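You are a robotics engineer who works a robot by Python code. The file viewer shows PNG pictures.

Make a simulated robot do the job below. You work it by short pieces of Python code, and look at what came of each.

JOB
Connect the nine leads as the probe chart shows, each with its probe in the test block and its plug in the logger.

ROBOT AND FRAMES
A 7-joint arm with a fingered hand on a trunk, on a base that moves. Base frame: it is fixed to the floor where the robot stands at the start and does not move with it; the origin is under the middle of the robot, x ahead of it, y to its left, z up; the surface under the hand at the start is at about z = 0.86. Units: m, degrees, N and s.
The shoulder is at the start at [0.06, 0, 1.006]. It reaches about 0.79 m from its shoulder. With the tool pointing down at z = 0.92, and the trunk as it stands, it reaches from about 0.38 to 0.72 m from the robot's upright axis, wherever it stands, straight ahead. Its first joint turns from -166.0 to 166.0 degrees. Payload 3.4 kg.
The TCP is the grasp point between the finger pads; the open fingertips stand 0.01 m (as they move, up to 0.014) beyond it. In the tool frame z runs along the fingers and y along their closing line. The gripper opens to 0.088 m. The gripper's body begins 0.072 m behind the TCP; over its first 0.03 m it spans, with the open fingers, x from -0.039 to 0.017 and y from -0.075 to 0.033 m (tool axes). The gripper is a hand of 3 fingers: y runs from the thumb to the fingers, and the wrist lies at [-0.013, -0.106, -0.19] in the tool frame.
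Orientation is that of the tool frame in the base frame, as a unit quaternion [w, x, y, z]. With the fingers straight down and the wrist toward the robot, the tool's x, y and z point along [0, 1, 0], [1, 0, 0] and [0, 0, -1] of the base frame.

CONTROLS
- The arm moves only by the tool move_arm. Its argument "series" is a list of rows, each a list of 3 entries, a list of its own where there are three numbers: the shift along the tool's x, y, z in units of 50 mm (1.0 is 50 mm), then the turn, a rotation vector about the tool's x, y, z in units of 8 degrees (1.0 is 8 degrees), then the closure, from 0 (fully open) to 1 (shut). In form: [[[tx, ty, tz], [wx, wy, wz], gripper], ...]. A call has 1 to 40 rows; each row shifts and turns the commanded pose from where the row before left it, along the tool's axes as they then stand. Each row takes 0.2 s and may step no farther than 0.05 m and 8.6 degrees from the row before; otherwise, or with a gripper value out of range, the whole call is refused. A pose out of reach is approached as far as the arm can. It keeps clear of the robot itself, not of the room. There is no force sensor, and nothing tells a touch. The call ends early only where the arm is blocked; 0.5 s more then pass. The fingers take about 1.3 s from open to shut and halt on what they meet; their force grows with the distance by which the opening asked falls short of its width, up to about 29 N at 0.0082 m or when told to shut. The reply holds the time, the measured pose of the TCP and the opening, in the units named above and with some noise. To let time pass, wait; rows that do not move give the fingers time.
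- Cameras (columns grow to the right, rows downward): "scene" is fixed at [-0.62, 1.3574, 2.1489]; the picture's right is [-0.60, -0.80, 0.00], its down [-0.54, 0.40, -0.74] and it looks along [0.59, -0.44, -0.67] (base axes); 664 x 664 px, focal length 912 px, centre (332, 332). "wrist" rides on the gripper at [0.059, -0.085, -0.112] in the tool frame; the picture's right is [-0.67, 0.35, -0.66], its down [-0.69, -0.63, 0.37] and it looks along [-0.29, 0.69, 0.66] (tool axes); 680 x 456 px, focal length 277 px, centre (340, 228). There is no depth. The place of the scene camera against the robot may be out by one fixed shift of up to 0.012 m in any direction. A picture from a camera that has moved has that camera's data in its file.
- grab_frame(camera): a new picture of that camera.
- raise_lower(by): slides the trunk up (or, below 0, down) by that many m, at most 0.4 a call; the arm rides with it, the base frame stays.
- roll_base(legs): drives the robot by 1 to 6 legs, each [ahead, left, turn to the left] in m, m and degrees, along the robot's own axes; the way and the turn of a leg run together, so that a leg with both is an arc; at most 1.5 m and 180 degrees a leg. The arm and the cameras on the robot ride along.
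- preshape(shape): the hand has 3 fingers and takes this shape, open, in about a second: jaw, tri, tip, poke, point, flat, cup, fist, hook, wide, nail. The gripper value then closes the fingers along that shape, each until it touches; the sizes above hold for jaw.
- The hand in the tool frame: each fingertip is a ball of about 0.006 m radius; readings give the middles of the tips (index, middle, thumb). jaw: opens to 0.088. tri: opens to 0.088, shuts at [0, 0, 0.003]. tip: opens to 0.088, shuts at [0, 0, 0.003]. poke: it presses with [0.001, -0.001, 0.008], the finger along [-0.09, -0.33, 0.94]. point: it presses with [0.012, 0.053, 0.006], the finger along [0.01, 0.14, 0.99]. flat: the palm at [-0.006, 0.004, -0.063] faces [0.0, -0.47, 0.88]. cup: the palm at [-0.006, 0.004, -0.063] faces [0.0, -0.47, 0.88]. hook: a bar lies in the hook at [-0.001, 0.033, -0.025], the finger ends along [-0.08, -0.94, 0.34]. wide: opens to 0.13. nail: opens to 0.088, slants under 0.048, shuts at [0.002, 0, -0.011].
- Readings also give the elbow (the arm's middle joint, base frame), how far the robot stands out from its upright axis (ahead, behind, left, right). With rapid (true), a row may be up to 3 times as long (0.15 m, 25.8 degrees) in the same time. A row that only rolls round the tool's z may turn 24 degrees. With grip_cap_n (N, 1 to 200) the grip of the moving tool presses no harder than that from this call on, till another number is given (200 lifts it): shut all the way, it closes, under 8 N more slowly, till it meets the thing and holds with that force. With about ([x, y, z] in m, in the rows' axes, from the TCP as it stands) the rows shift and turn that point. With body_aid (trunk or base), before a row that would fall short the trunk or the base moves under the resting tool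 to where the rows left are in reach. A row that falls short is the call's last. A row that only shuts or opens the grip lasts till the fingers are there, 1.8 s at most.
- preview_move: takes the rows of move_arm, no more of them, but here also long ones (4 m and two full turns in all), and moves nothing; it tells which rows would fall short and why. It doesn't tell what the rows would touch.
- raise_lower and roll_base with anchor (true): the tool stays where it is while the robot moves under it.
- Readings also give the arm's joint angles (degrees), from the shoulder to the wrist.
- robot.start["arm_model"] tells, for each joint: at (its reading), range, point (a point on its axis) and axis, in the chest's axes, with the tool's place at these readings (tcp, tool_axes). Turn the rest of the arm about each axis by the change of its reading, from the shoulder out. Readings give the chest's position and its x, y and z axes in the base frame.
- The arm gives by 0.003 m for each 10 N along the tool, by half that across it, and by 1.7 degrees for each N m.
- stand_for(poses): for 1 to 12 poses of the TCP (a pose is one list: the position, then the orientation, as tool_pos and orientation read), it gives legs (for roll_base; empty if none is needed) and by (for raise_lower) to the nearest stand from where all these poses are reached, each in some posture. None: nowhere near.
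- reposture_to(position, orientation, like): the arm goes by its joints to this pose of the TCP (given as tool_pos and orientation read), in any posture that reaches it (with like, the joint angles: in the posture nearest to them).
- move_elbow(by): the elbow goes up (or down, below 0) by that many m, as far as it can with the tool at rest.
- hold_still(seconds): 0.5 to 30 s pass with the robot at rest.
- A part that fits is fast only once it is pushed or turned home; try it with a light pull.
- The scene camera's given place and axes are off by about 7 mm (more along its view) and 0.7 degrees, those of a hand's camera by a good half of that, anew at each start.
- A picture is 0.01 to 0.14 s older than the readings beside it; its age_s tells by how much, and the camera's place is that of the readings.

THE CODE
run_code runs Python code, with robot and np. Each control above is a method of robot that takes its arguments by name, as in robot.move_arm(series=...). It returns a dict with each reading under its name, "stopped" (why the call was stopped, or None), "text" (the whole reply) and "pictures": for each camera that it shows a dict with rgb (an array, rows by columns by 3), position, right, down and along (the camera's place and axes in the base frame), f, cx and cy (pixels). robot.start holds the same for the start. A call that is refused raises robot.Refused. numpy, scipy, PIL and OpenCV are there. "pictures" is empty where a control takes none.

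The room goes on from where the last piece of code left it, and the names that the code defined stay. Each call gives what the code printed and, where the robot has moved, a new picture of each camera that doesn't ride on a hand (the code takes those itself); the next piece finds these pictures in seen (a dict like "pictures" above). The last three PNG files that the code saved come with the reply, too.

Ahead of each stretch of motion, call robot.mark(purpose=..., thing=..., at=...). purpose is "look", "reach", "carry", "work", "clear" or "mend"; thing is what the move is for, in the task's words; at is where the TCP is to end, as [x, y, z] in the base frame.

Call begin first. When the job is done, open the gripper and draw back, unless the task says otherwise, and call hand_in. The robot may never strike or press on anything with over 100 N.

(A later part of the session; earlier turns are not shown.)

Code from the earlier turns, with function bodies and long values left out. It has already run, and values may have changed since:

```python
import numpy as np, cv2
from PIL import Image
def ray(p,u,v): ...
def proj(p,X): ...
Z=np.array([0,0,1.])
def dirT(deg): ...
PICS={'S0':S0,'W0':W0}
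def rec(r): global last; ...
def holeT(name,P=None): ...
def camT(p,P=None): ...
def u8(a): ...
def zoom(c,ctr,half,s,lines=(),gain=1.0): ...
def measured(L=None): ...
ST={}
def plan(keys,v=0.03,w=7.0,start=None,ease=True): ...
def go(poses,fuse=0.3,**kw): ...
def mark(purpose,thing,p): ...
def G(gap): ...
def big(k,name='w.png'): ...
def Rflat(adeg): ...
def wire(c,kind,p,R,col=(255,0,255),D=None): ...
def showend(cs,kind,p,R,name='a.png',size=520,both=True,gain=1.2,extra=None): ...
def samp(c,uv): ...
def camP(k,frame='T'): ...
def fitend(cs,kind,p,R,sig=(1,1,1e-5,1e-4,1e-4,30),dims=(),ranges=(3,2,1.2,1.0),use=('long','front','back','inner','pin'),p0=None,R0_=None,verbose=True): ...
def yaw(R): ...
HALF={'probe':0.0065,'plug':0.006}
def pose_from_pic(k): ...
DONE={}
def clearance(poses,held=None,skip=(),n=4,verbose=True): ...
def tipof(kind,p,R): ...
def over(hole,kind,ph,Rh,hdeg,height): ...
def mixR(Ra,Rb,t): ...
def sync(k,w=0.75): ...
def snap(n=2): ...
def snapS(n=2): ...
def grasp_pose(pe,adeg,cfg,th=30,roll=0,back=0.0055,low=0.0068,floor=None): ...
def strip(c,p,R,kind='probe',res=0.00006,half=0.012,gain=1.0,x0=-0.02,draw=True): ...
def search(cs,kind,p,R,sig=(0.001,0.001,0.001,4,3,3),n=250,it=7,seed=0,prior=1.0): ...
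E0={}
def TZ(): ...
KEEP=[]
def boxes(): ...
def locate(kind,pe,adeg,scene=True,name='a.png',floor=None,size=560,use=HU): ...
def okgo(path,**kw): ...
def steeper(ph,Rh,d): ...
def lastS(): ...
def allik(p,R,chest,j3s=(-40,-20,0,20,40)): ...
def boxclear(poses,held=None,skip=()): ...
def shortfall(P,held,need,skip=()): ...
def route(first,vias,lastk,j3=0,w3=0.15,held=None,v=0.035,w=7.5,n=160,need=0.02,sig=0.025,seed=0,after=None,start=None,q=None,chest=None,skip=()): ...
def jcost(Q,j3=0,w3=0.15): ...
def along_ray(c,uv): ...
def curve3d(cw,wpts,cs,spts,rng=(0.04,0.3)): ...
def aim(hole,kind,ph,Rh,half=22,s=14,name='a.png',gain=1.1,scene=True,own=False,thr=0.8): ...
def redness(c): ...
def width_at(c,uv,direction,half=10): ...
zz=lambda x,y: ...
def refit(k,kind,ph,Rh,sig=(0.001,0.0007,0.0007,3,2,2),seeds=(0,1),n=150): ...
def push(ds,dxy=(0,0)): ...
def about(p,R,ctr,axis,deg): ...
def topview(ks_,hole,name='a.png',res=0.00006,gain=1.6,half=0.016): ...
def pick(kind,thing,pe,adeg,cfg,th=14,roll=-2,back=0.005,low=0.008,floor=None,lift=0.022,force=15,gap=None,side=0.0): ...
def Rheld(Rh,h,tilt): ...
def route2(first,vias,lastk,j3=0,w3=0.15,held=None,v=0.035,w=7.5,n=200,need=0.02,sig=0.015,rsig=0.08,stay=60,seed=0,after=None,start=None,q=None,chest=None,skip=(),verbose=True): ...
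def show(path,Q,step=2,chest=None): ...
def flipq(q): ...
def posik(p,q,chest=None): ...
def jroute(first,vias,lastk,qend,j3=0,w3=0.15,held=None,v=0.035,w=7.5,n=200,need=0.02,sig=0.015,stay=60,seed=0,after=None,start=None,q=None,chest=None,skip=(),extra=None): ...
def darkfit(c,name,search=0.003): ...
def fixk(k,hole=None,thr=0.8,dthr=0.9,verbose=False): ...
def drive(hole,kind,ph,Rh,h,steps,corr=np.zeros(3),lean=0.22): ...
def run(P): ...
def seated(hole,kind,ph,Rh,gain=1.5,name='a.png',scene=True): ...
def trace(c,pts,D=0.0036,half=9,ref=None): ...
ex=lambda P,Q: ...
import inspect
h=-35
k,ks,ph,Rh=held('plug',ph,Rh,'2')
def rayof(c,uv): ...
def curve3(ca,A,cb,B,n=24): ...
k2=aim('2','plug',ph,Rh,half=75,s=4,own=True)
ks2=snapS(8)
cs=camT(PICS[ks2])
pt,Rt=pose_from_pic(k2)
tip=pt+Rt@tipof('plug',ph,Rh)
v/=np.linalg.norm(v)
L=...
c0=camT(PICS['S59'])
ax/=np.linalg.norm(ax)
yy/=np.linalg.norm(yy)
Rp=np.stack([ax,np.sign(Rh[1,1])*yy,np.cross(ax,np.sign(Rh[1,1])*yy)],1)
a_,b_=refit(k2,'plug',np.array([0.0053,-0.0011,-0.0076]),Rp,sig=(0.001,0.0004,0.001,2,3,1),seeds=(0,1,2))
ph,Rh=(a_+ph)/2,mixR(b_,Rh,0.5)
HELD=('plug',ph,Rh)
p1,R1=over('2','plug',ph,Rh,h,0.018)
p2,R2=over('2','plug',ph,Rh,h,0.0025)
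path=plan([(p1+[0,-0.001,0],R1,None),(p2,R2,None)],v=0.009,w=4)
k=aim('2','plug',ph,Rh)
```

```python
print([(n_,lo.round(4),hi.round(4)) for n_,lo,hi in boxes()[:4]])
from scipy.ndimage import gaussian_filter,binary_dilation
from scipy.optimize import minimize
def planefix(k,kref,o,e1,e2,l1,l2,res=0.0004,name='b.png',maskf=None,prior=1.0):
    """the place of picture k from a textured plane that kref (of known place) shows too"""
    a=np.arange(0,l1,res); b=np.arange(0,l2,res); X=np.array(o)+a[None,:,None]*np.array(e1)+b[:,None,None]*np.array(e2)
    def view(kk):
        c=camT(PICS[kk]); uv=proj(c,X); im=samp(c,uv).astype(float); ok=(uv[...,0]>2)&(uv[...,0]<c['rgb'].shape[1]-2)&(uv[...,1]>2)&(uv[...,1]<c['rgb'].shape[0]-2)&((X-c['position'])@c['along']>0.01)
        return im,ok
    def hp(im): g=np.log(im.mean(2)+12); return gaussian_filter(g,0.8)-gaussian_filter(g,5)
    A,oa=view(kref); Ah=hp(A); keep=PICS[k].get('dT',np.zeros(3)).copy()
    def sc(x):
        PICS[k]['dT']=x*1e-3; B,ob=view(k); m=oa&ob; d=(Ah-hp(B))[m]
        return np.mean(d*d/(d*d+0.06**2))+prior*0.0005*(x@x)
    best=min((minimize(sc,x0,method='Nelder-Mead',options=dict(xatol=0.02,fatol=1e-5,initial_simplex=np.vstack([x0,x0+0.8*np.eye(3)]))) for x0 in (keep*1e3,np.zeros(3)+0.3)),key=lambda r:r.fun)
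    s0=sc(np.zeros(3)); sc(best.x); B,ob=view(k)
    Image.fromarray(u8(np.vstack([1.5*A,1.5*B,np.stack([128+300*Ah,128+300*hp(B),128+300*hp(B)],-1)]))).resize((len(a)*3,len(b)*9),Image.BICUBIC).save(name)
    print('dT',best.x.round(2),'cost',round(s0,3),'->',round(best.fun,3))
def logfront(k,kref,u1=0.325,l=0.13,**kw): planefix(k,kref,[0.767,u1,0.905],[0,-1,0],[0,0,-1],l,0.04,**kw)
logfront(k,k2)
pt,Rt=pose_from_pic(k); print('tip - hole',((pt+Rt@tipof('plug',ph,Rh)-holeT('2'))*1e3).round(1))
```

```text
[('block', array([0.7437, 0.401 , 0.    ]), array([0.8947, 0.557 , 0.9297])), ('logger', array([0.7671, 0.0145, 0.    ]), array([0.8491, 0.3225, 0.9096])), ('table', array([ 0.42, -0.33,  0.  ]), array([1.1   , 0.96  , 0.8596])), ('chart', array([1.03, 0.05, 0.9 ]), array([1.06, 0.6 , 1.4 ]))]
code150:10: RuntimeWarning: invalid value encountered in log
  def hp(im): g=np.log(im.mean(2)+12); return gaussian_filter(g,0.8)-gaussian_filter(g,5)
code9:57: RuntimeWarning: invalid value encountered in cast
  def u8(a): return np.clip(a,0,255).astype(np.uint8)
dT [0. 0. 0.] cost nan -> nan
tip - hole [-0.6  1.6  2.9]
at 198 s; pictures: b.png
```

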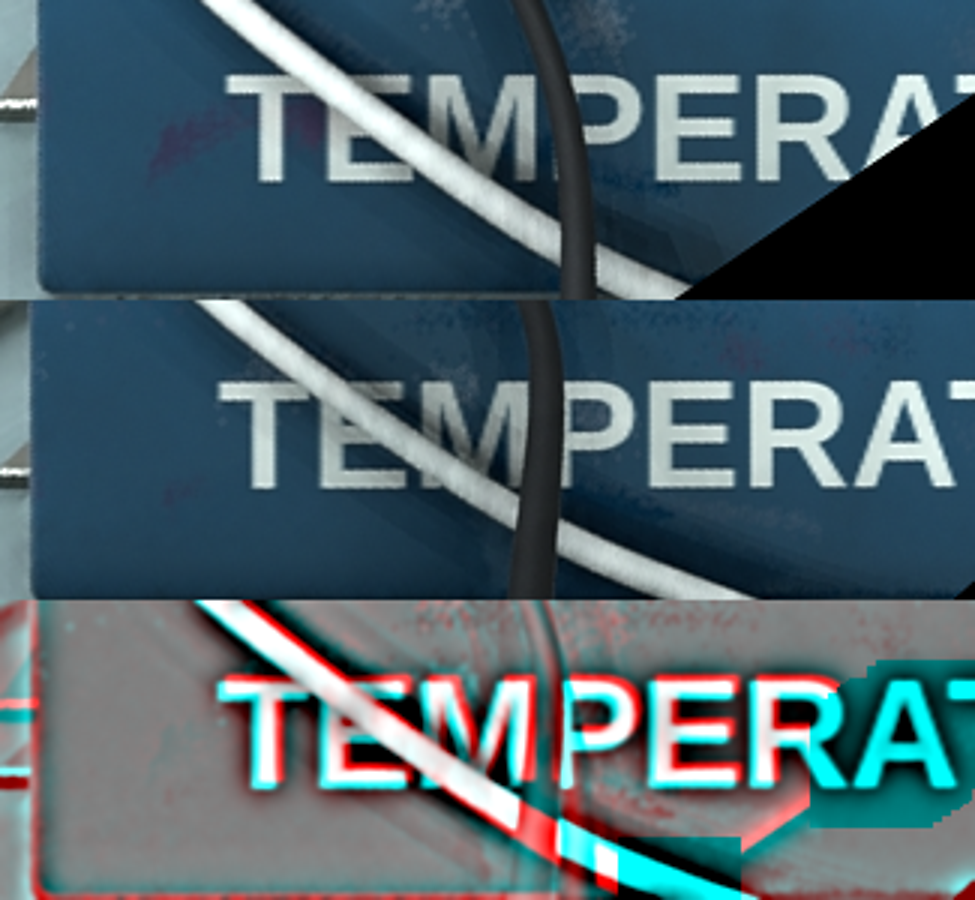

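```python
def planefix(k,kref,o,e1,e2,l1,l2,res=0.0004,name='b.png',prior=1.0):
    """the place of picture k from a textured plane that kref (of known place) shows too"""
    a=np.arange(0,l1,res); b=np.arange(0,l2,res); X=np.array(o)+a[None,:,None]*np.array(e1)+b[:,None,None]*np.array(e2)
    def view(kk):
        c=camT(PICS[kk]); uv=proj(c,X); im=np.clip(samp(c,uv).astype(float),0,255); ok=(uv[...,0]>12)&(uv[...,0]<c['rgb'].shape[1]-12)&(uv[...,1]>12)&(uv[...,1]<c['rgb'].shape[0]-12)&((X-c['position'])@c['along']>0.01)
        return im,ok
    def hp(im): g=np.log(im.mean(2)+12); return gaussian_filter(g,0.8)-gaussian_filter(g,4)
    A,oa=view(kref); Ah=hp(A); keep=PICS[k].get('dT',np.zeros(3)).copy()
    def sc(x):
        PICS[k]['dT']=x*1e-3; B,ob=view(k); m=oa&ob; d=(Ah-hp(B))[m]
        return np.mean(d*d/(d*d+0.1**2))+prior*0.001*(x@x)
    best=min((minimize(sc,x0,method='Nelder-Mead',options=dict(xatol=0.02,fatol=1e-5,initial_simplex=np.vstack([x0,x0+0.8*np.eye(3)]))) for x0 in (keep*1e3,np.zeros(3)-0.6)),key=lambda r:r.fun)
    s0=sc(np.zeros(3)); sc(best.x); B,ob=view(k)
    Image.fromarray(u8(np.vstack([1.5*A,1.5*B,np.stack([128+300*Ah,128+300*hp(B),128+300*hp(B)],-1)]))).resize((len(a)*3,len(b)*9),Image.BICUBIC).save(name)
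    print('dT',best.x.round(2),'cost',round(s0,3),'->',round(best.fun,3))
logfront(k,k2)
pt,Rt=pose_from_pic(k); print('pic-cmd',((pt-ST['p'])*1e3).round(1),'tip - hole',((pt+Rt@tipof('plug',ph,Rh)-holeT('2'))*1e3).round(1))
```

```text
dT [ 0.14 -0.95  0.78] cost 0.327 -> 0.198
pic-cmd [-0.3  0.6  1.2] tip - hole [-0.4  0.6  3.7]
at 198 s; pictures: b.png
```

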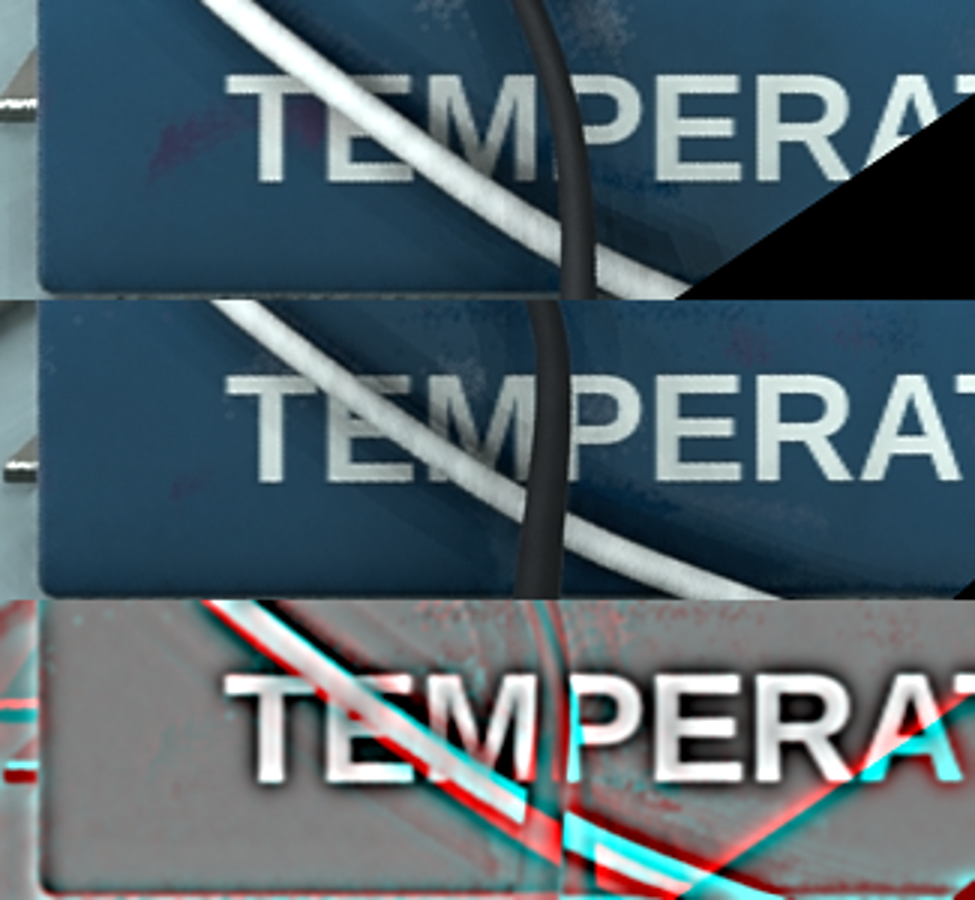

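```python
sync(k,1.0); ST['p']=ST['p']+[-0.0001,0,-0.0004]
P=[over('2','plug',ph,Rh,h,d_)+(1.0,) for d_ in (0.0015,-0.001,-0.004,-0.0065)]
mark('work','green plug',P[-1][0]); run(P)
k=aim('2','plug',ph,Rh,scene=False); logfront(k,k2); pt,Rt=pose_from_pic(k); print('pic-cmd',((pt-ST['p'])*1e3).round(1),'tip - hole',((pt+Rt@tipof('plug',ph,Rh)-holeT('2'))*1e3).round(1)); big(k,'b.png')
```

```text
lag [-0.6  1.3  0.1] [0.37 0.02 0.22] t 199.0 stopped None tcpT [0.8298 0.2611 0.9333] gap 0.0111 q [-93.7, -40.1, -94.0, 104.7, -76.6, 8.4, -40.4] baseT [0.222 0.398] 0.2 chest z 0.8781
[[0.0027, 0.011, -0.0102], [-0.007, -0.0021, -0.0495], [0.0015, -0.0138, -0.0121]]
W85 rings [] pic-cmd [-0.   1.8 -0.4] meas-cmd [-0.6  1.3  0.1] tip - hole [-0.1  2.  -6.9]
dT [ 0.21 -0.82  2.49] cost 0.406 -> 0.198
pic-cmd [0.2 1.  2. ] tip - hole [ 0.2  1.2 -4.4]
at 200 s; pictures: scene, a.png, strip.png, b.png
```

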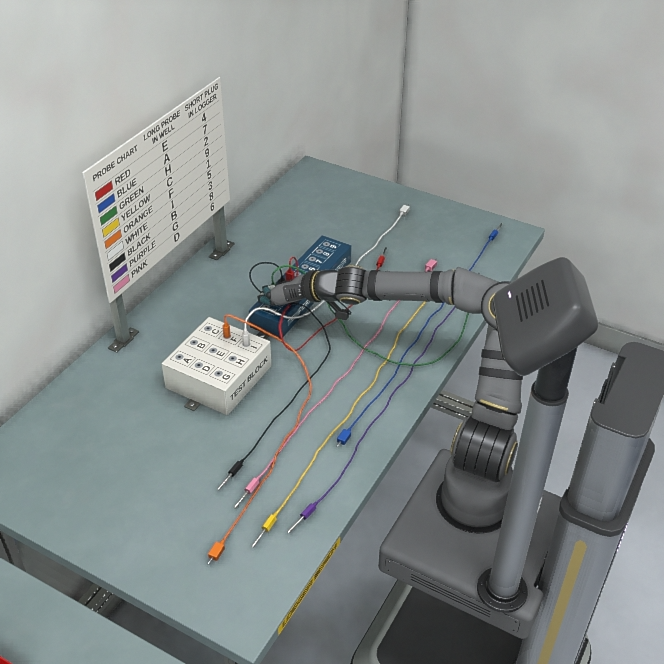

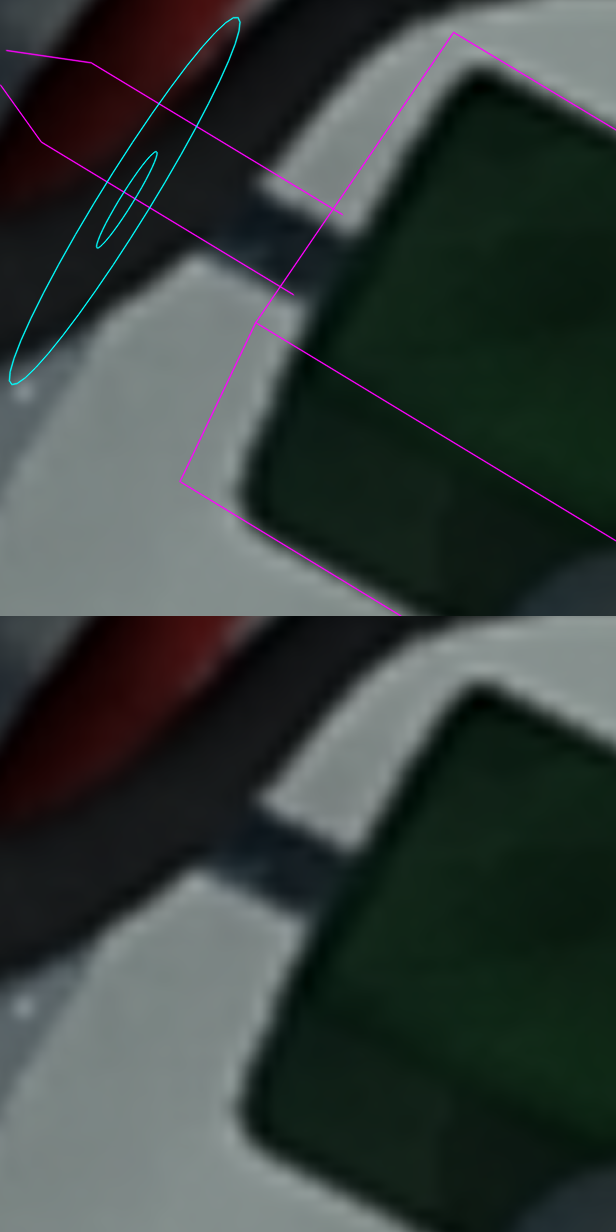

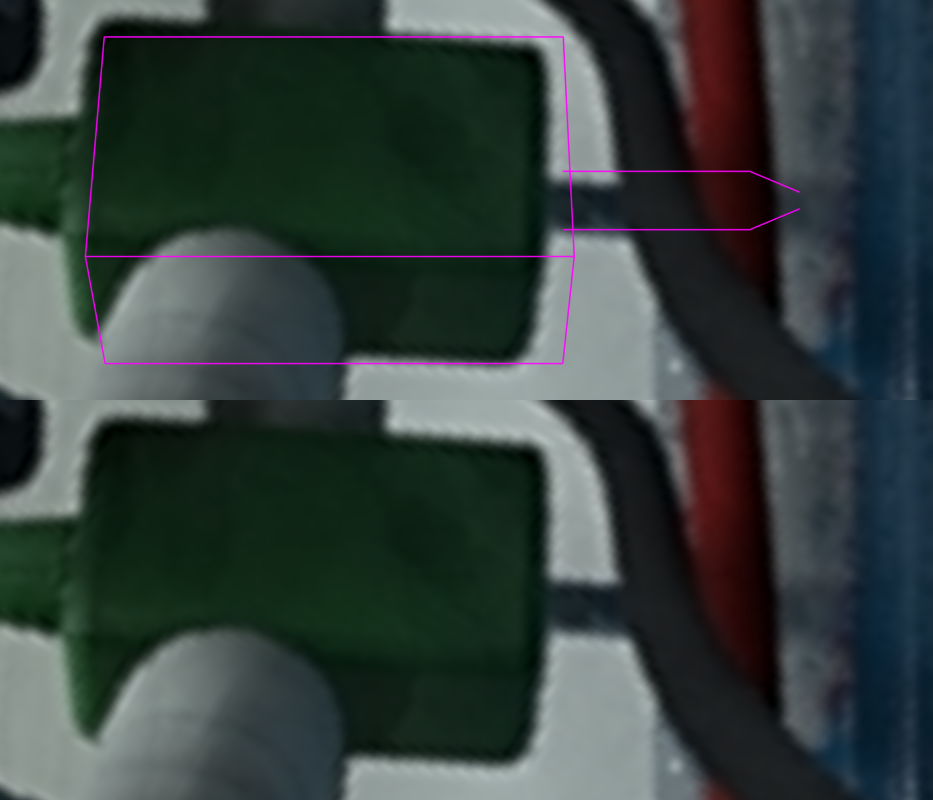

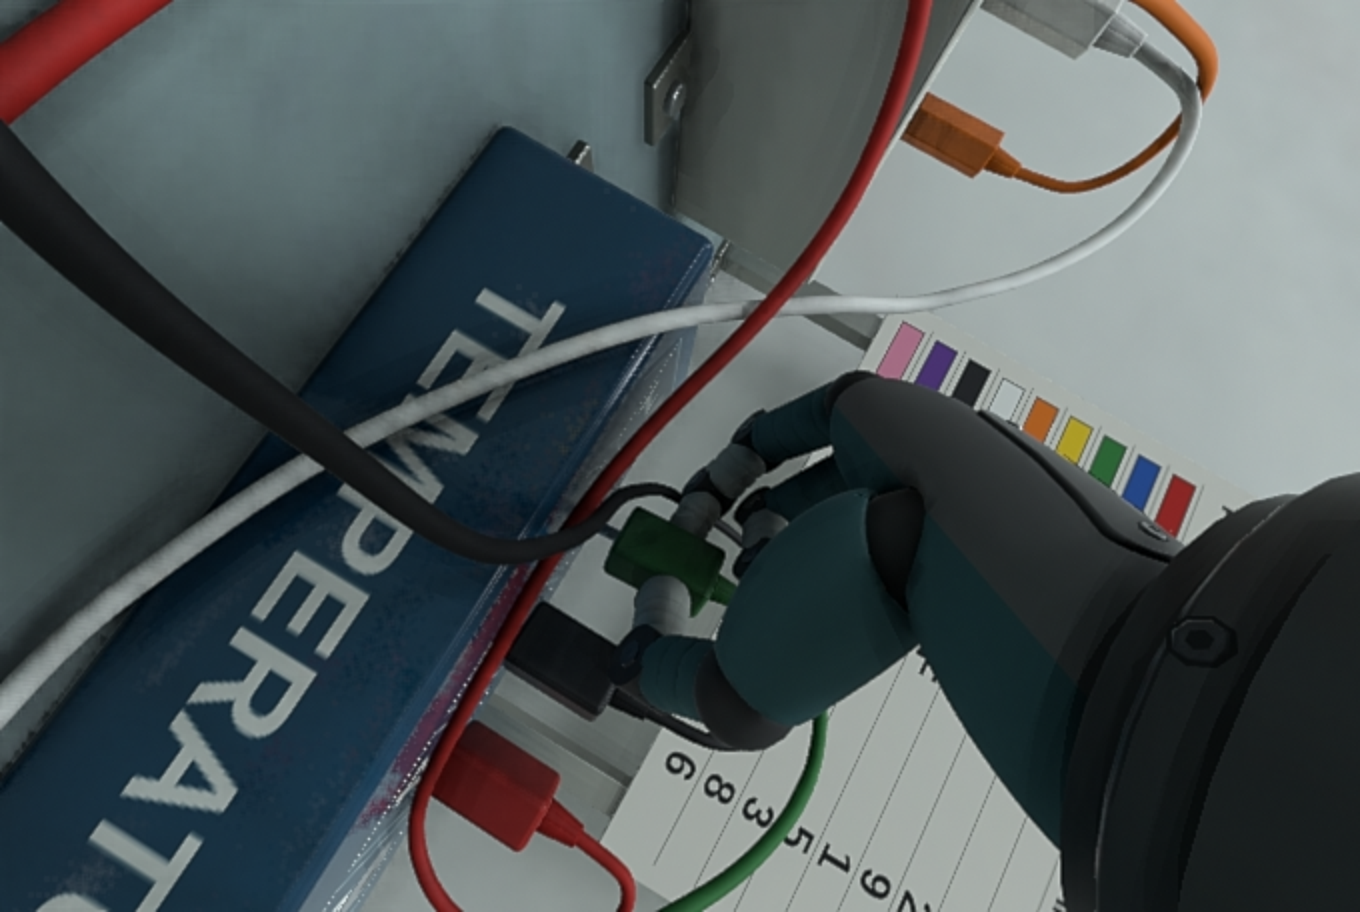

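```python
a_,b_=refit(k,'plug',ph-Rh[:,0]*0.0015,Rh,sig=(0.001,0.0007,0.001,3,3,3),seeds=(0,1,2))
pt,Rt=pose_from_pic(k); H=holeT('2'); print('tip - hole',((pt+Rt@tipof('plug',a_,b_)-H)*1e3).round(1),'axis',(Rt@b_[:,0]).round(3))
def sideview(kk,hole,res=0.00008,gain=2.0,half=0.022,zs=(0.034,-0.012),extra=()):
    """the picture stood upright about a hole, with the logger's edges drawn in"""
    H=holeT(hole); c=camT(PICS[kk]); v=H-c['position']; side=np.cross(v,Z); side/=np.linalg.norm(side); nr=np.cross(Z,side)
    xs=np.arange(-half,half,res); zz=np.arange(zs[0],zs[1],-res); im=u8(gain*samp(c,proj(c,H+xs[None,:,None]*side+zz[:,None,None]*Z))).copy()
    def px(X):
        d=X-c['position']; Y=c['position']+d*(((H-c['position'])@nr)/(d@nr))-H; return int(round((Y@side+half)/res)),int(round((zs[0]-Y[2])/res))
    for n_ in (0.7671,0.8491):
        for u_ in np.arange(H[1]-0.04,H[1]+0.04,0.002): cv2.circle(im,px(np.array([n_,u_,0.9096])),1,(255,255,0),-1)
    for t in np.linspace(0,2*np.pi,24): cv2.circle(im,px(H+0.0022*np.array([np.cos(t),np.sin(t),0])),1,(0,255,255),-1)
    for X in extra: cv2.circle(im,px(X),2,(255,0,255),-1)
    return im
Image.fromarray(np.hstack([sideview('W84','2'),sideview(k,'2',extra=[pt+Rt@tipof('plug',a_,b_)])])).save('a.png')
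```

```text
in hand [ 3.7  0.3 -7.4] [ 0.905 -0.014  0.424] tip [29.  -0.2  4.5] 128
  in hand [ 4.1 -0.2 -7.9] [ 0.922 -0.042  0.386] tip [29.9 -1.4  2.9] 140
  in hand [ 3.6 -0.  -7.9] [0.892 0.005 0.452] tip [28.5  0.1  4.8] 125
tip - hole [-1.2 -0.2 -3.1] axis [-0.067 -0.06  -0.996]
at 200 s; pictures: a.png
```

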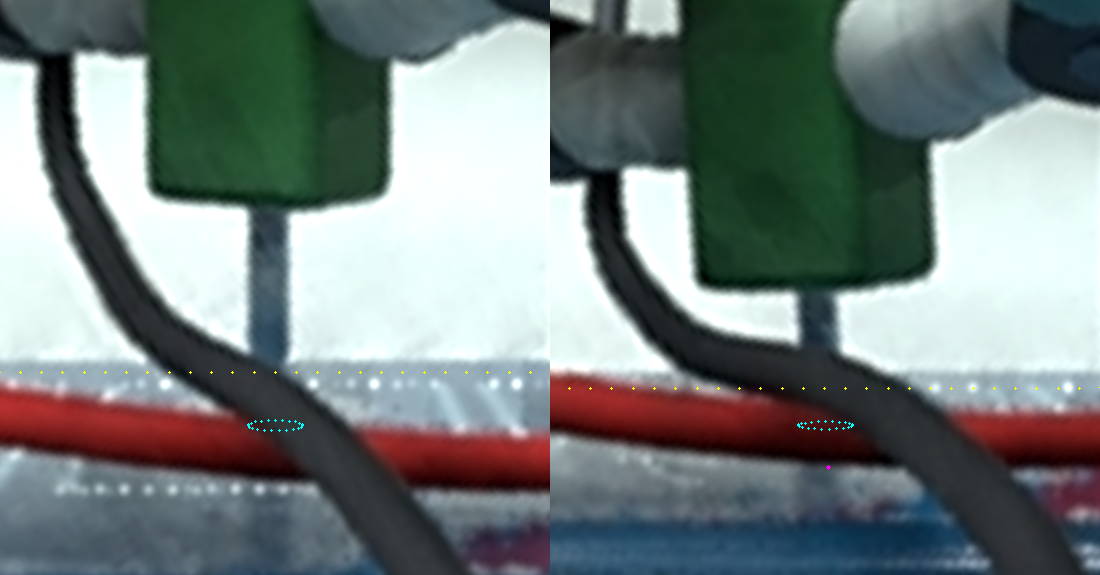

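```python
corr=np.array([-0.0005,-0.0018,0])
P=drive('2','plug',ph,Rh,h,[(0.0065,0.002,0.5),(0.008,0.0045,1.5),(0.0105,0.006,2.5),(0.013,0.0065,3.5),(0.0142,0.007,4)],corr)
mark('work','green plug',P[-1][0]); run(P)
k=snap(4); logfront(k,k2); PICS[k]['dT']-=Z*0.0012
a_,b_=refit(k,'plug',ph-Rh[:,0]*0.003,steeper(ph,Rh,4)[1],sig=(0.0015,0.001,0.001,3,3,3),seeds=(0,1,2))
pt,Rt=pose_from_pic(k); print('pic-cmd',((pt-ST['p'])*1e3).round(1),'tip - hole',((pt+Rt@tipof('plug',a_,b_)-H)*1e3).round(1),'axis',(Rt@b_[:,0]).round(3))
Image.fromarray(sideview(k,'2')).save('a.png'); big(k,'b.png')
```

```text
lag [-0.1  2.3  3.8] [ 0.18 -0.4  -0.12] t 201.1 stopped None tcpT [0.8309 0.2606 0.9215] gap 0.0111 q [-95.1, -45.2, -92.5, 103.1, -73.9, 13.8, -44.7] baseT [0.222 0.398] 0.2 chest z 0.879
[[0.0027, 0.011, -0.0102], [-0.007, -0.0021, -0.0495], [0.0014, -0.0133, -0.0118]]
dT [-0.54  0.09  3.07] cost 0.387 -> 0.217
  in hand [ 5.5 -0.1 -7.3] [0.877 0.039 0.478] tip [30.   0.9  6.1] 71
  in hand [ 1.3 -0.5 -9.6] [0.871 0.054 0.488] tip [25.6  1.   4. ] 68
  in hand [ 5.9 -0.7 -7.9] [0.883 0.037 0.468] tip [30.6  0.3  5.2] 77
pic-cmd [-0.2  2.2  5.4] tip - hole [  0.   -0.  -16.3] axis [ 0.005 -0.005 -1.   ]
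at 201 s; pictures: scene, a.png, b.png
```

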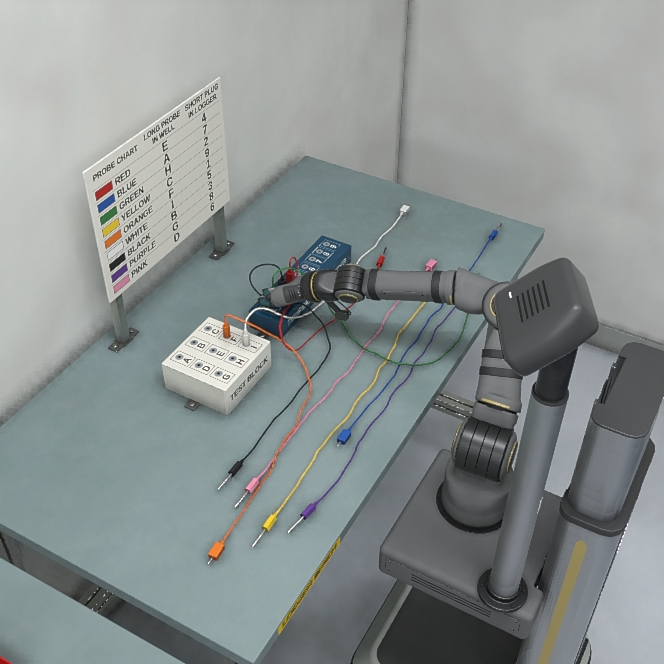

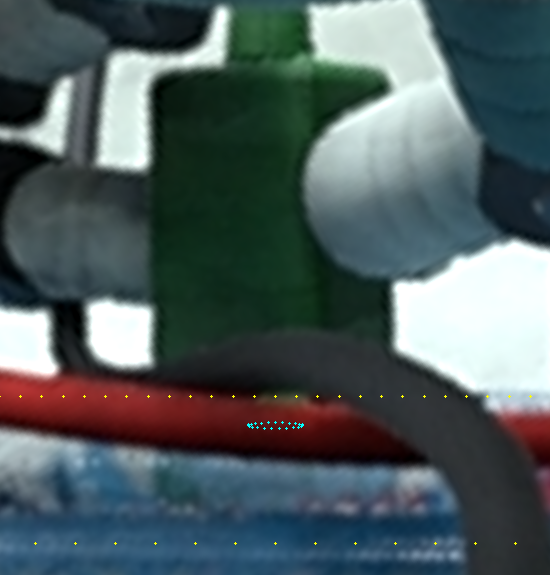

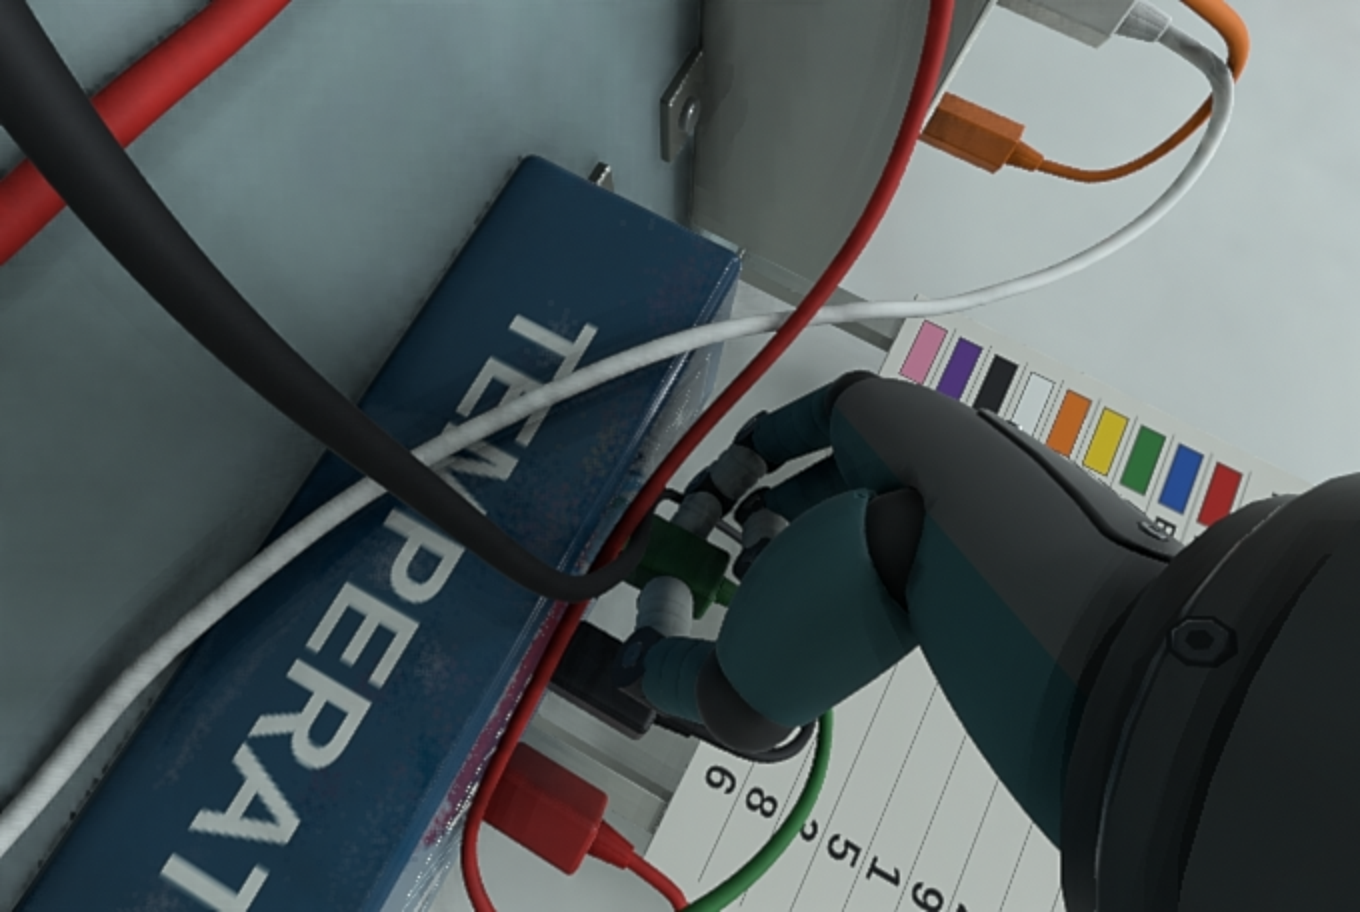

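```python
kA=k
mark('work','green plug',ST['p']-Z*0.003); push([0.0015,0.003],(0.0003,-0.0008))
k=snap(4); logfront(k,k2); PICS[k]['dT']-=Z*0.0012
Image.fromarray(np.hstack([sideview(kA,'2'),sideview(k,'2')])).save('a.png')
```

```text
lag [-1.3  3.1  6.9] [ 0.17 -0.42 -0.12] t 201.7 stopped None tcpT [0.8306 0.2597 0.922 ] gap 0.0118 q [-95.2, -45.1, -92.9, 103.2, -74.0, 13.5, -44.4] baseT [0.222 0.398] 0.2 chest z 0.879
[[0.0027, 0.011, -0.0102], [-0.007, -0.0021, -0.0495], [-0.0001, -0.0124, -0.0119]]
dT [ 0.72 -1.03  2.24] cost 0.419 -> 0.221
at 202 s; pictures: scene, b.png, a.png
```

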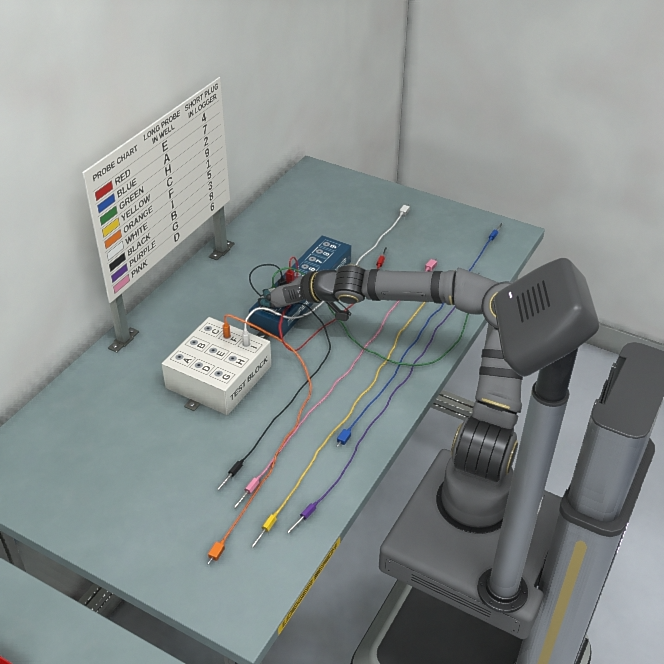

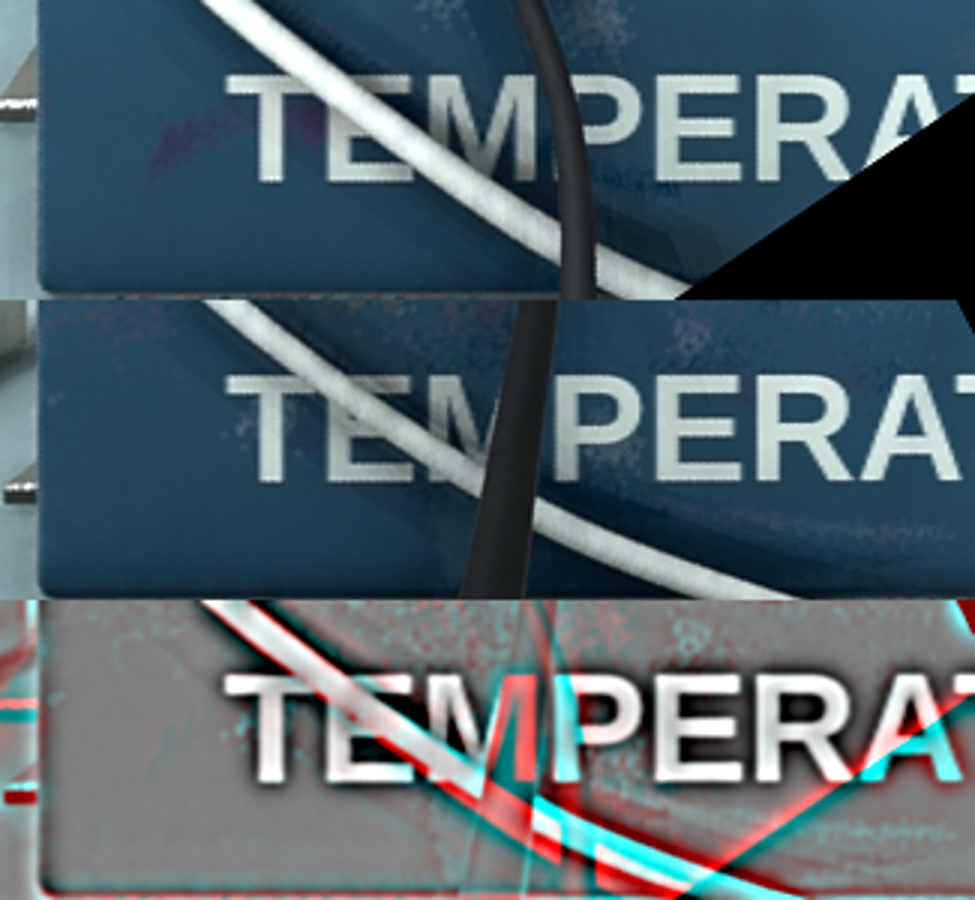

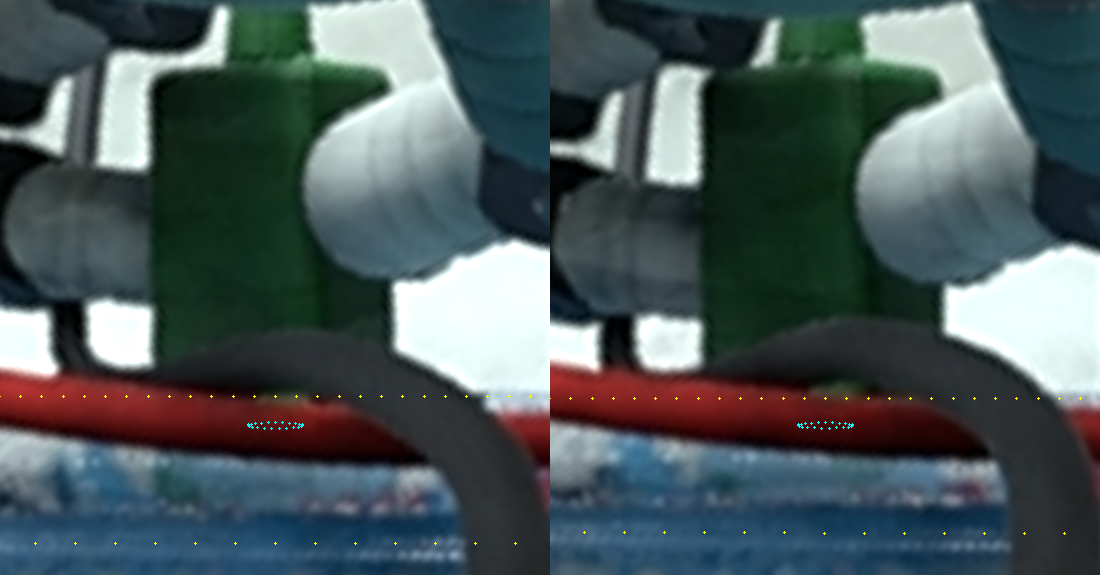

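```python
kB=k; pm,Rm=measured(); pm=pm+[0.0003,-0.0005,0.0007]
mark('work','green plug',pm+Z*0.0035); run([(0.5*(pm+ST['p']),ST['R'],1.0),(pm,ST['R'],1.0),(pm+Z*0.002,ST['R'],1.0),(pm+Z*0.004,ST['R'],1.0)])
k=snap(4); logfront(k,k2); PICS[k]['dT']-=Z*0.0012
Image.fromarray(np.hstack([sideview(kB,'2'),sideview(k,'2')])).save('a.png'); big(k,'b.png')
```

```text
lag [-0.5  0.5 -1.5] [ 0.09  0.11 -0.25] t 202.9 stopped None tcpT [0.8302 0.2598 0.9243] gap 0.0111 q [-94.7, -45.5, -91.5, 102.9, -73.0, 15.2, -45.7] baseT [0.222 0.398] 0.2 chest z 0.8783
[[0.0041, 0.0128, -0.0094], [-0.007, -0.0021, -0.0495], [0.0023, -0.0133, -0.0125]]
dT [ 0.77 -1.15  0.46] cost 0.353 -> 0.199
at 203 s; pictures: scene, a.png, b.png
```

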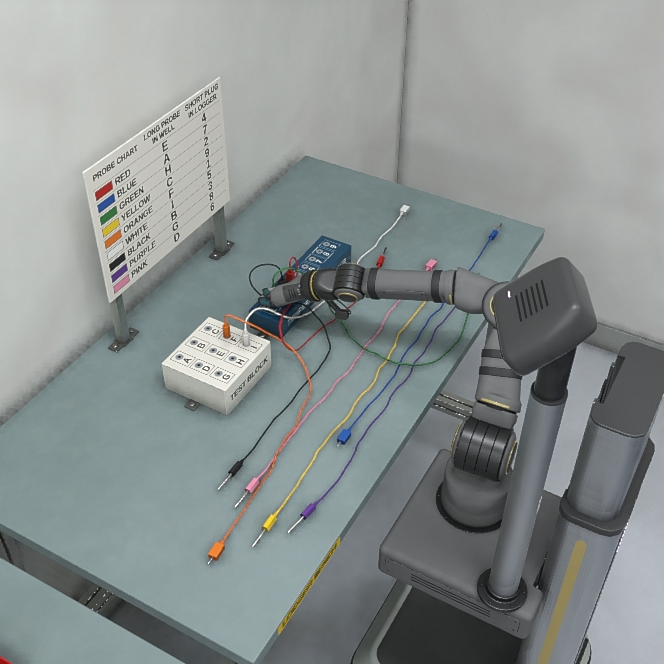

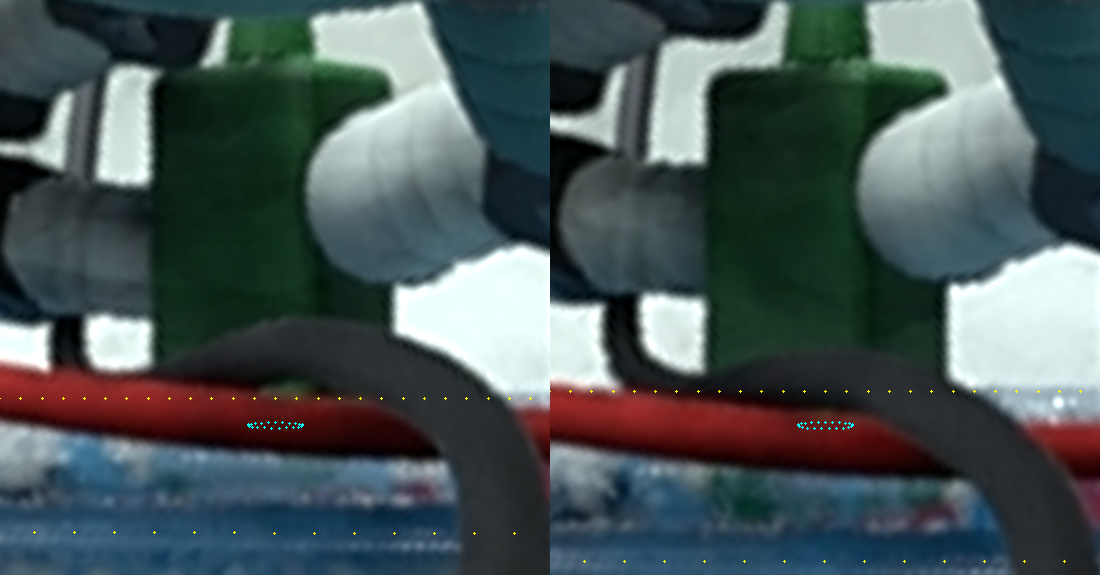

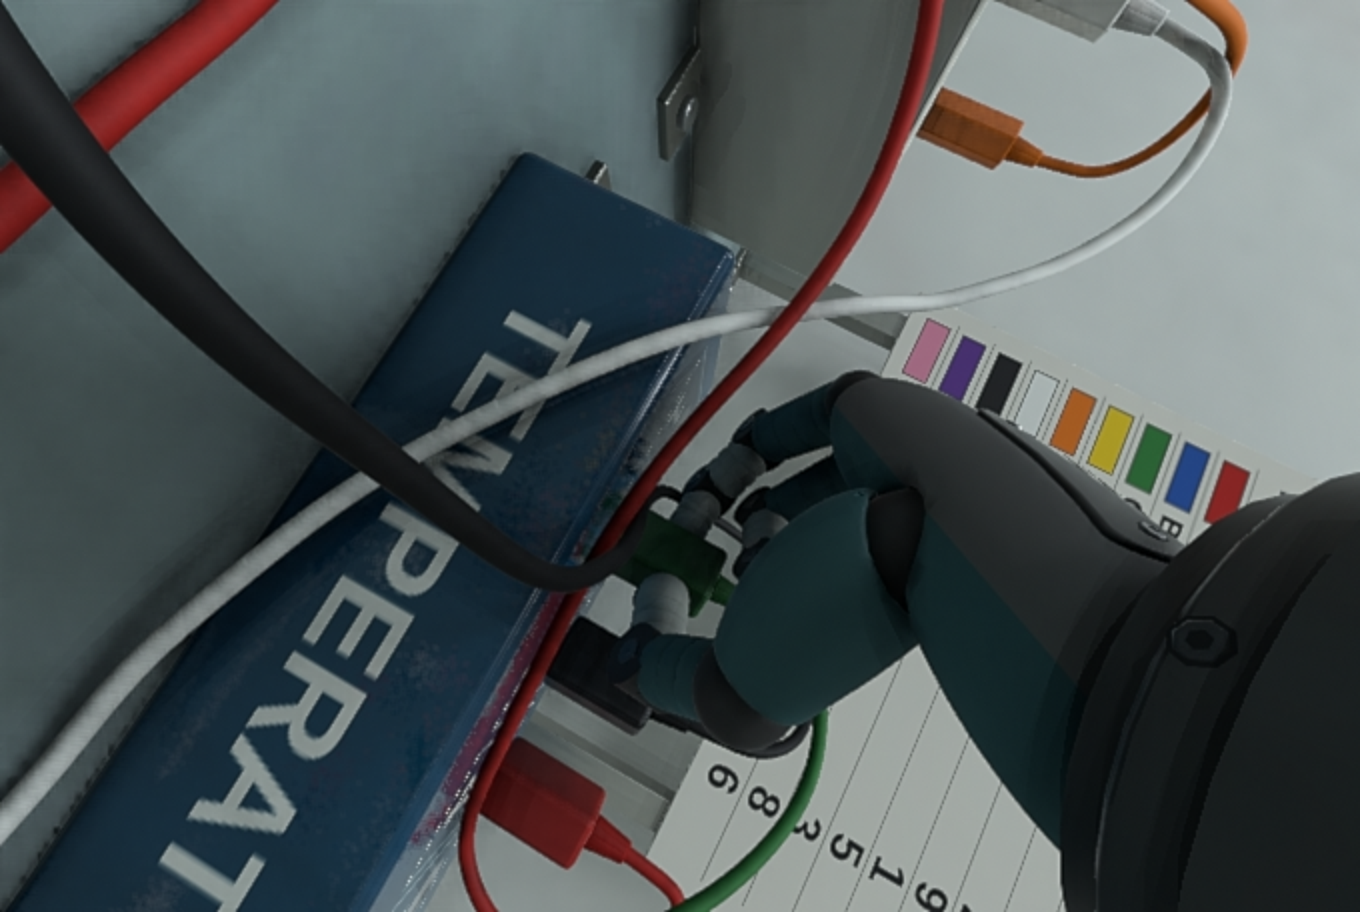

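```python
DONE.add('2')
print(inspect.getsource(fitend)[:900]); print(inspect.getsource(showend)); print(list(E0.keys()))
ks=snapS(5); cs=camT(PICS[ks])
def scenefit(kind,uv,adeg,ks=None,name='a.png',p=None):
    """a lying end from the scene picture alone"""
    ks=ks or snapS(5); cs=camP(ks); z=TZ()+HALF[kind]
    if p is None: d=ray(cs,*uv); p=cs['position']+d*(z-cs['position'][2])/d[2]
    out=[search([cs],kind,np.r_[p[:2],z],Rflat(adeg),sig=(0.004,0.004,1e-5,1e-4,1e-4,8),n=120,it=6,seed=s_,prior=0.3) for s_ in (0,1)]
    p,R,s=max(out,key=lambda t:t[2]); print(kind,[(o[0].round(4).tolist(),round(yaw(o[1]),1),round(o[2])) for o in out])
    Image.fromarray(np.hstack([zoom(cs,proj(cs,p),25,11,w_,1.1) for w_ in (wire(cs,kind,p,R),())])).save(name); return p,yaw(R)
pe1,ad1=scenefit('plug',(216,551),90,ks)
```

```text
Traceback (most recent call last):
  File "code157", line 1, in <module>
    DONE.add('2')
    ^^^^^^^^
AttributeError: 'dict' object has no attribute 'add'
at 203 s; pictures: none, as the robot has not moved
```

```python
print(DONE)
print(list(E0.keys()))
ks=snapS(5); cs=camT(PICS[ks])
def scenefit(kind,uv,adeg,ks=None,name='a.png',p=None):
    """a lying end from the scene picture alone"""
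    ks=ks or snapS(5); cs=camP(ks); z=TZ()+HALF[kind]
    if p is None: d=ray(cs,*uv); p=cs['position']+d*(z-cs['position'][2])/d[2]
    out=[search([cs],kind,np.r_[p[:2],z],Rflat(adeg),sig=(0.004,0.004,1e-5,1e-4,1e-4,8),n=120,it=6,seed=s_,prior=0.3) for s_ in (0,1)]
    p,R,s=max(out,key=lambda t:t[2]); print(kind,[(o[0].round(4).tolist(),round(yaw(o[1]),1),round(o[2])) for o in out])
    Image.fromarray(np.hstack([zoom(cs,proj(cs,p),25,11,w_,1.1) for w_ in (wire(cs,kind,p,R),())])).save(name); return p,yaw(R)
pe1,ad1=scenefit('plug',(216,551),90,ks)
```

```text
{'I': 'white', 'F': 'orange', '4': 'red', '3': 'black'}
['black probe', 'pink probe', 'yellow probe', 'purple probe', 'red plug', 'orange plug', 'blue plug', 'green plug', 'red probe', 'orange probe', 'blue probe', 'green probe', 'white plug', 'black plug', 'pink plug', 'yellow plug', 'purple plug']
plug [([0.5847, 0.8253, 0.8656], np.float64(93.5), 73), ([0.5847, 0.8254, 0.8655], np.float64(93.7), 73)]
at 203 s; pictures: a.png
```

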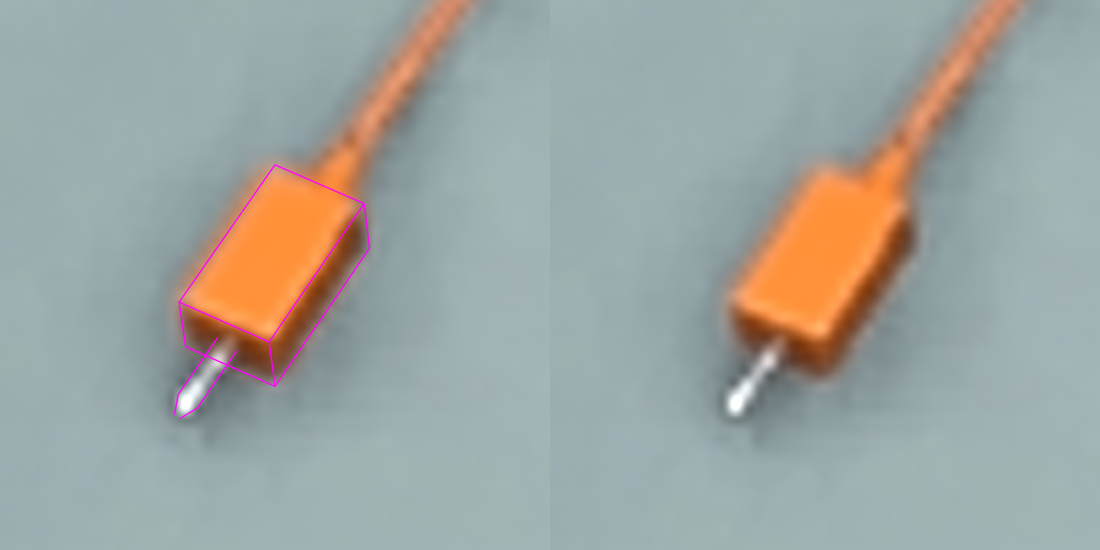

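```python
DONE['2']='green'
KEEP[0]=('white arc',np.array([0.755,0.33,0]),np.array([0.795,0.425,0.985]))
pg,Rg=grasp_pose(pe1,ad1,'D',th=28,roll=1,back=0.004,low=0.008)
g0=G(0.025); ST['p']=ST['p']-Z*0.0015
p0,R0=ST['p'].copy(),ST['R'].copy(); hb=-dirT(h)
s0=(p0,R0,g0)
first=[(p0+hb*0.012+Z*0.010,R0,g0),(p0+hb*0.035+Z*0.045,R0,g0)]
best=None
for seed in (0,1):
    P_,Q_=route(first,[(np.array([0.74,0.40,1.05]),0.25),(np.array([0.65,0.60,1.02]),0.62),(np.array([0.595,0.78,0.945]),0.95)],[(pg+Z*0.028,Rg,g0)],start=s0,n=140,seed=seed)
    c_=jcost(Q_)+0.5*len(P_)
    if best is None or c_<best[2]: best=(P_,Q_,c_)
path,Q,c=best; show(path,Q); clearance(path,n=6)
```

```text
route 22 rows cost 57.4 short 14.7 vias [[0.704, 0.402, 1.017, 0.31], [0.645, 0.566, 0.999, 0.489], [0.59, 0.761, 0.921, 0.825]]
end [-64.   9.  -7. 103. -33.  28.  88.] j1 -92..-63 j4 103..118 j5 -72..-33 j6 16..45 j7 -47..88 step 12 miss 0 elbow [0.32 0.47 1.13]
route 22 rows cost 58.6 short 14.7 vias [[0.74, 0.42, 1.029, 0.276], [0.645, 0.594, 1.013, 0.68], [0.584, 0.774, 0.911, 0.955]]
end [-75.  10. -19. 103. -29.  28.  85.] j1 -92..-74 j4 102..110 j5 -72..-29 j6 16..46 j7 -47..85 step 9 miss 0 elbow [0.31 0.47 1.13]
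[0.807 0.276 0.963] h -35 dip 28 [-87. -44. -80. 106. -69.  21. -47.] [0.31 0.22 1.07]
[0.766 0.316 0.996] h -36 dip 35 [-79. -42. -66. 109. -61.  30. -41.] [0.28 0.24 1.08]
[0.729 0.362 1.012] h -36 dip 47 [-76. -40. -56. 108. -52.  41. -30.] [0.27 0.25 1.09]
[0.696 0.419 1.017] h -32 dip 57 [-73. -38. -47. 110. -46.  45. -16.] [0.27 0.26 1.1 ]
[0.672 0.482 1.012] h -22 dip 62 [-70. -35. -39. 114. -44.  42.  -2.] [0.26 0.27 1.11]
[0.651 0.545 1.003] h -11 dip 66 [-68. -31. -32. 117. -43.  39.  12.] [0.26 0.29 1.12]
[0.631 0.608 0.989] h 3 dip 70 [-66. -25. -24. 118. -42.  37.  30.] [0.26 0.32 1.13]
[0.611 0.667 0.966] h 26 dip 74 [-64. -17. -15. 116. -44.  37.  53.] [0.27 0.36 1.14]
[0.595 0.726 0.937] h 57 dip 73 [-64.  -8.  -9. 112. -44.  38.  74.] [0.29 0.4  1.14]
[0.587 0.786 0.908] h 81 dip 67 [-65.   2.  -8. 107. -39.  34.  85.] [0.31 0.44 1.14]
[0.585 0.826 0.885] h 92 dip 62 [-64.   9.  -7. 103. -33.  28.  88.] [0.32 0.47 1.13]
clear: white arc -8mm imcp@1, in 2 -5mm itip@0, black loop -1mm idip@0, tail 2 1mm itip@0, in 3 9mm ttip@0, logger 14mm itip@0
at 203 s; pictures: none, as the robot has not moved
```

```python
ST['p']=p0+Z*0.0015
mark('clear','green plug',first[-1][0])
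ok=go([(p0,R0,1.0),(p0,R0,g0)],fuse=0)
print(last['fingertips'])
mark('reach','orange plug',pg+Z*0.028)
okgo(path,fuse=0.5)
k,pe1,ad1=locate('plug',pe1,ad1); big(k)
Image.fromarray(PICS[lastS()]['rgb']).crop((150,200,480,480)).resize((1320,1120),Image.BICUBIC).save('s.png')
```

```text
rows 2 err mm [-0.8  0.2  0.4] deg [ 0.02  0.06 -0.26] t 204.1 stopped None tcpT [0.83   0.2596 0.9248] gap 0.026 q [-94.8, -45.3, -91.8, 103.0, -73.2, 15.0, -45.5] baseT [0.222 0.398] 0.2 chest z 0.8785
[[0.0014, 0.0191, -0.01], [-0.0067, -0.0033, -0.0396], [0.0018, -0.0201, -0.0104]]
rows 22 err mm [-0.4 -2.1 -1.4] deg [-0.33  0.15 -0.12] t 209.8 stopped None tcpT [0.5848 0.8231 0.8846] gap 0.0257 q [-63.6, 8.7, -6.9, 103.5, -32.9, 28.4, 86.9] baseT [0.222 0.398] 0.2 chest z 0.8788
W89 rings 0 pic-cmd [ 0.1 -0.6 -1.2] end [0.5847 0.825  0.8656] 95.0 moved [ 0.  -0.4] 1.6 score 84
at 210 s; pictures: scene, a.png, w.png, s.png
```

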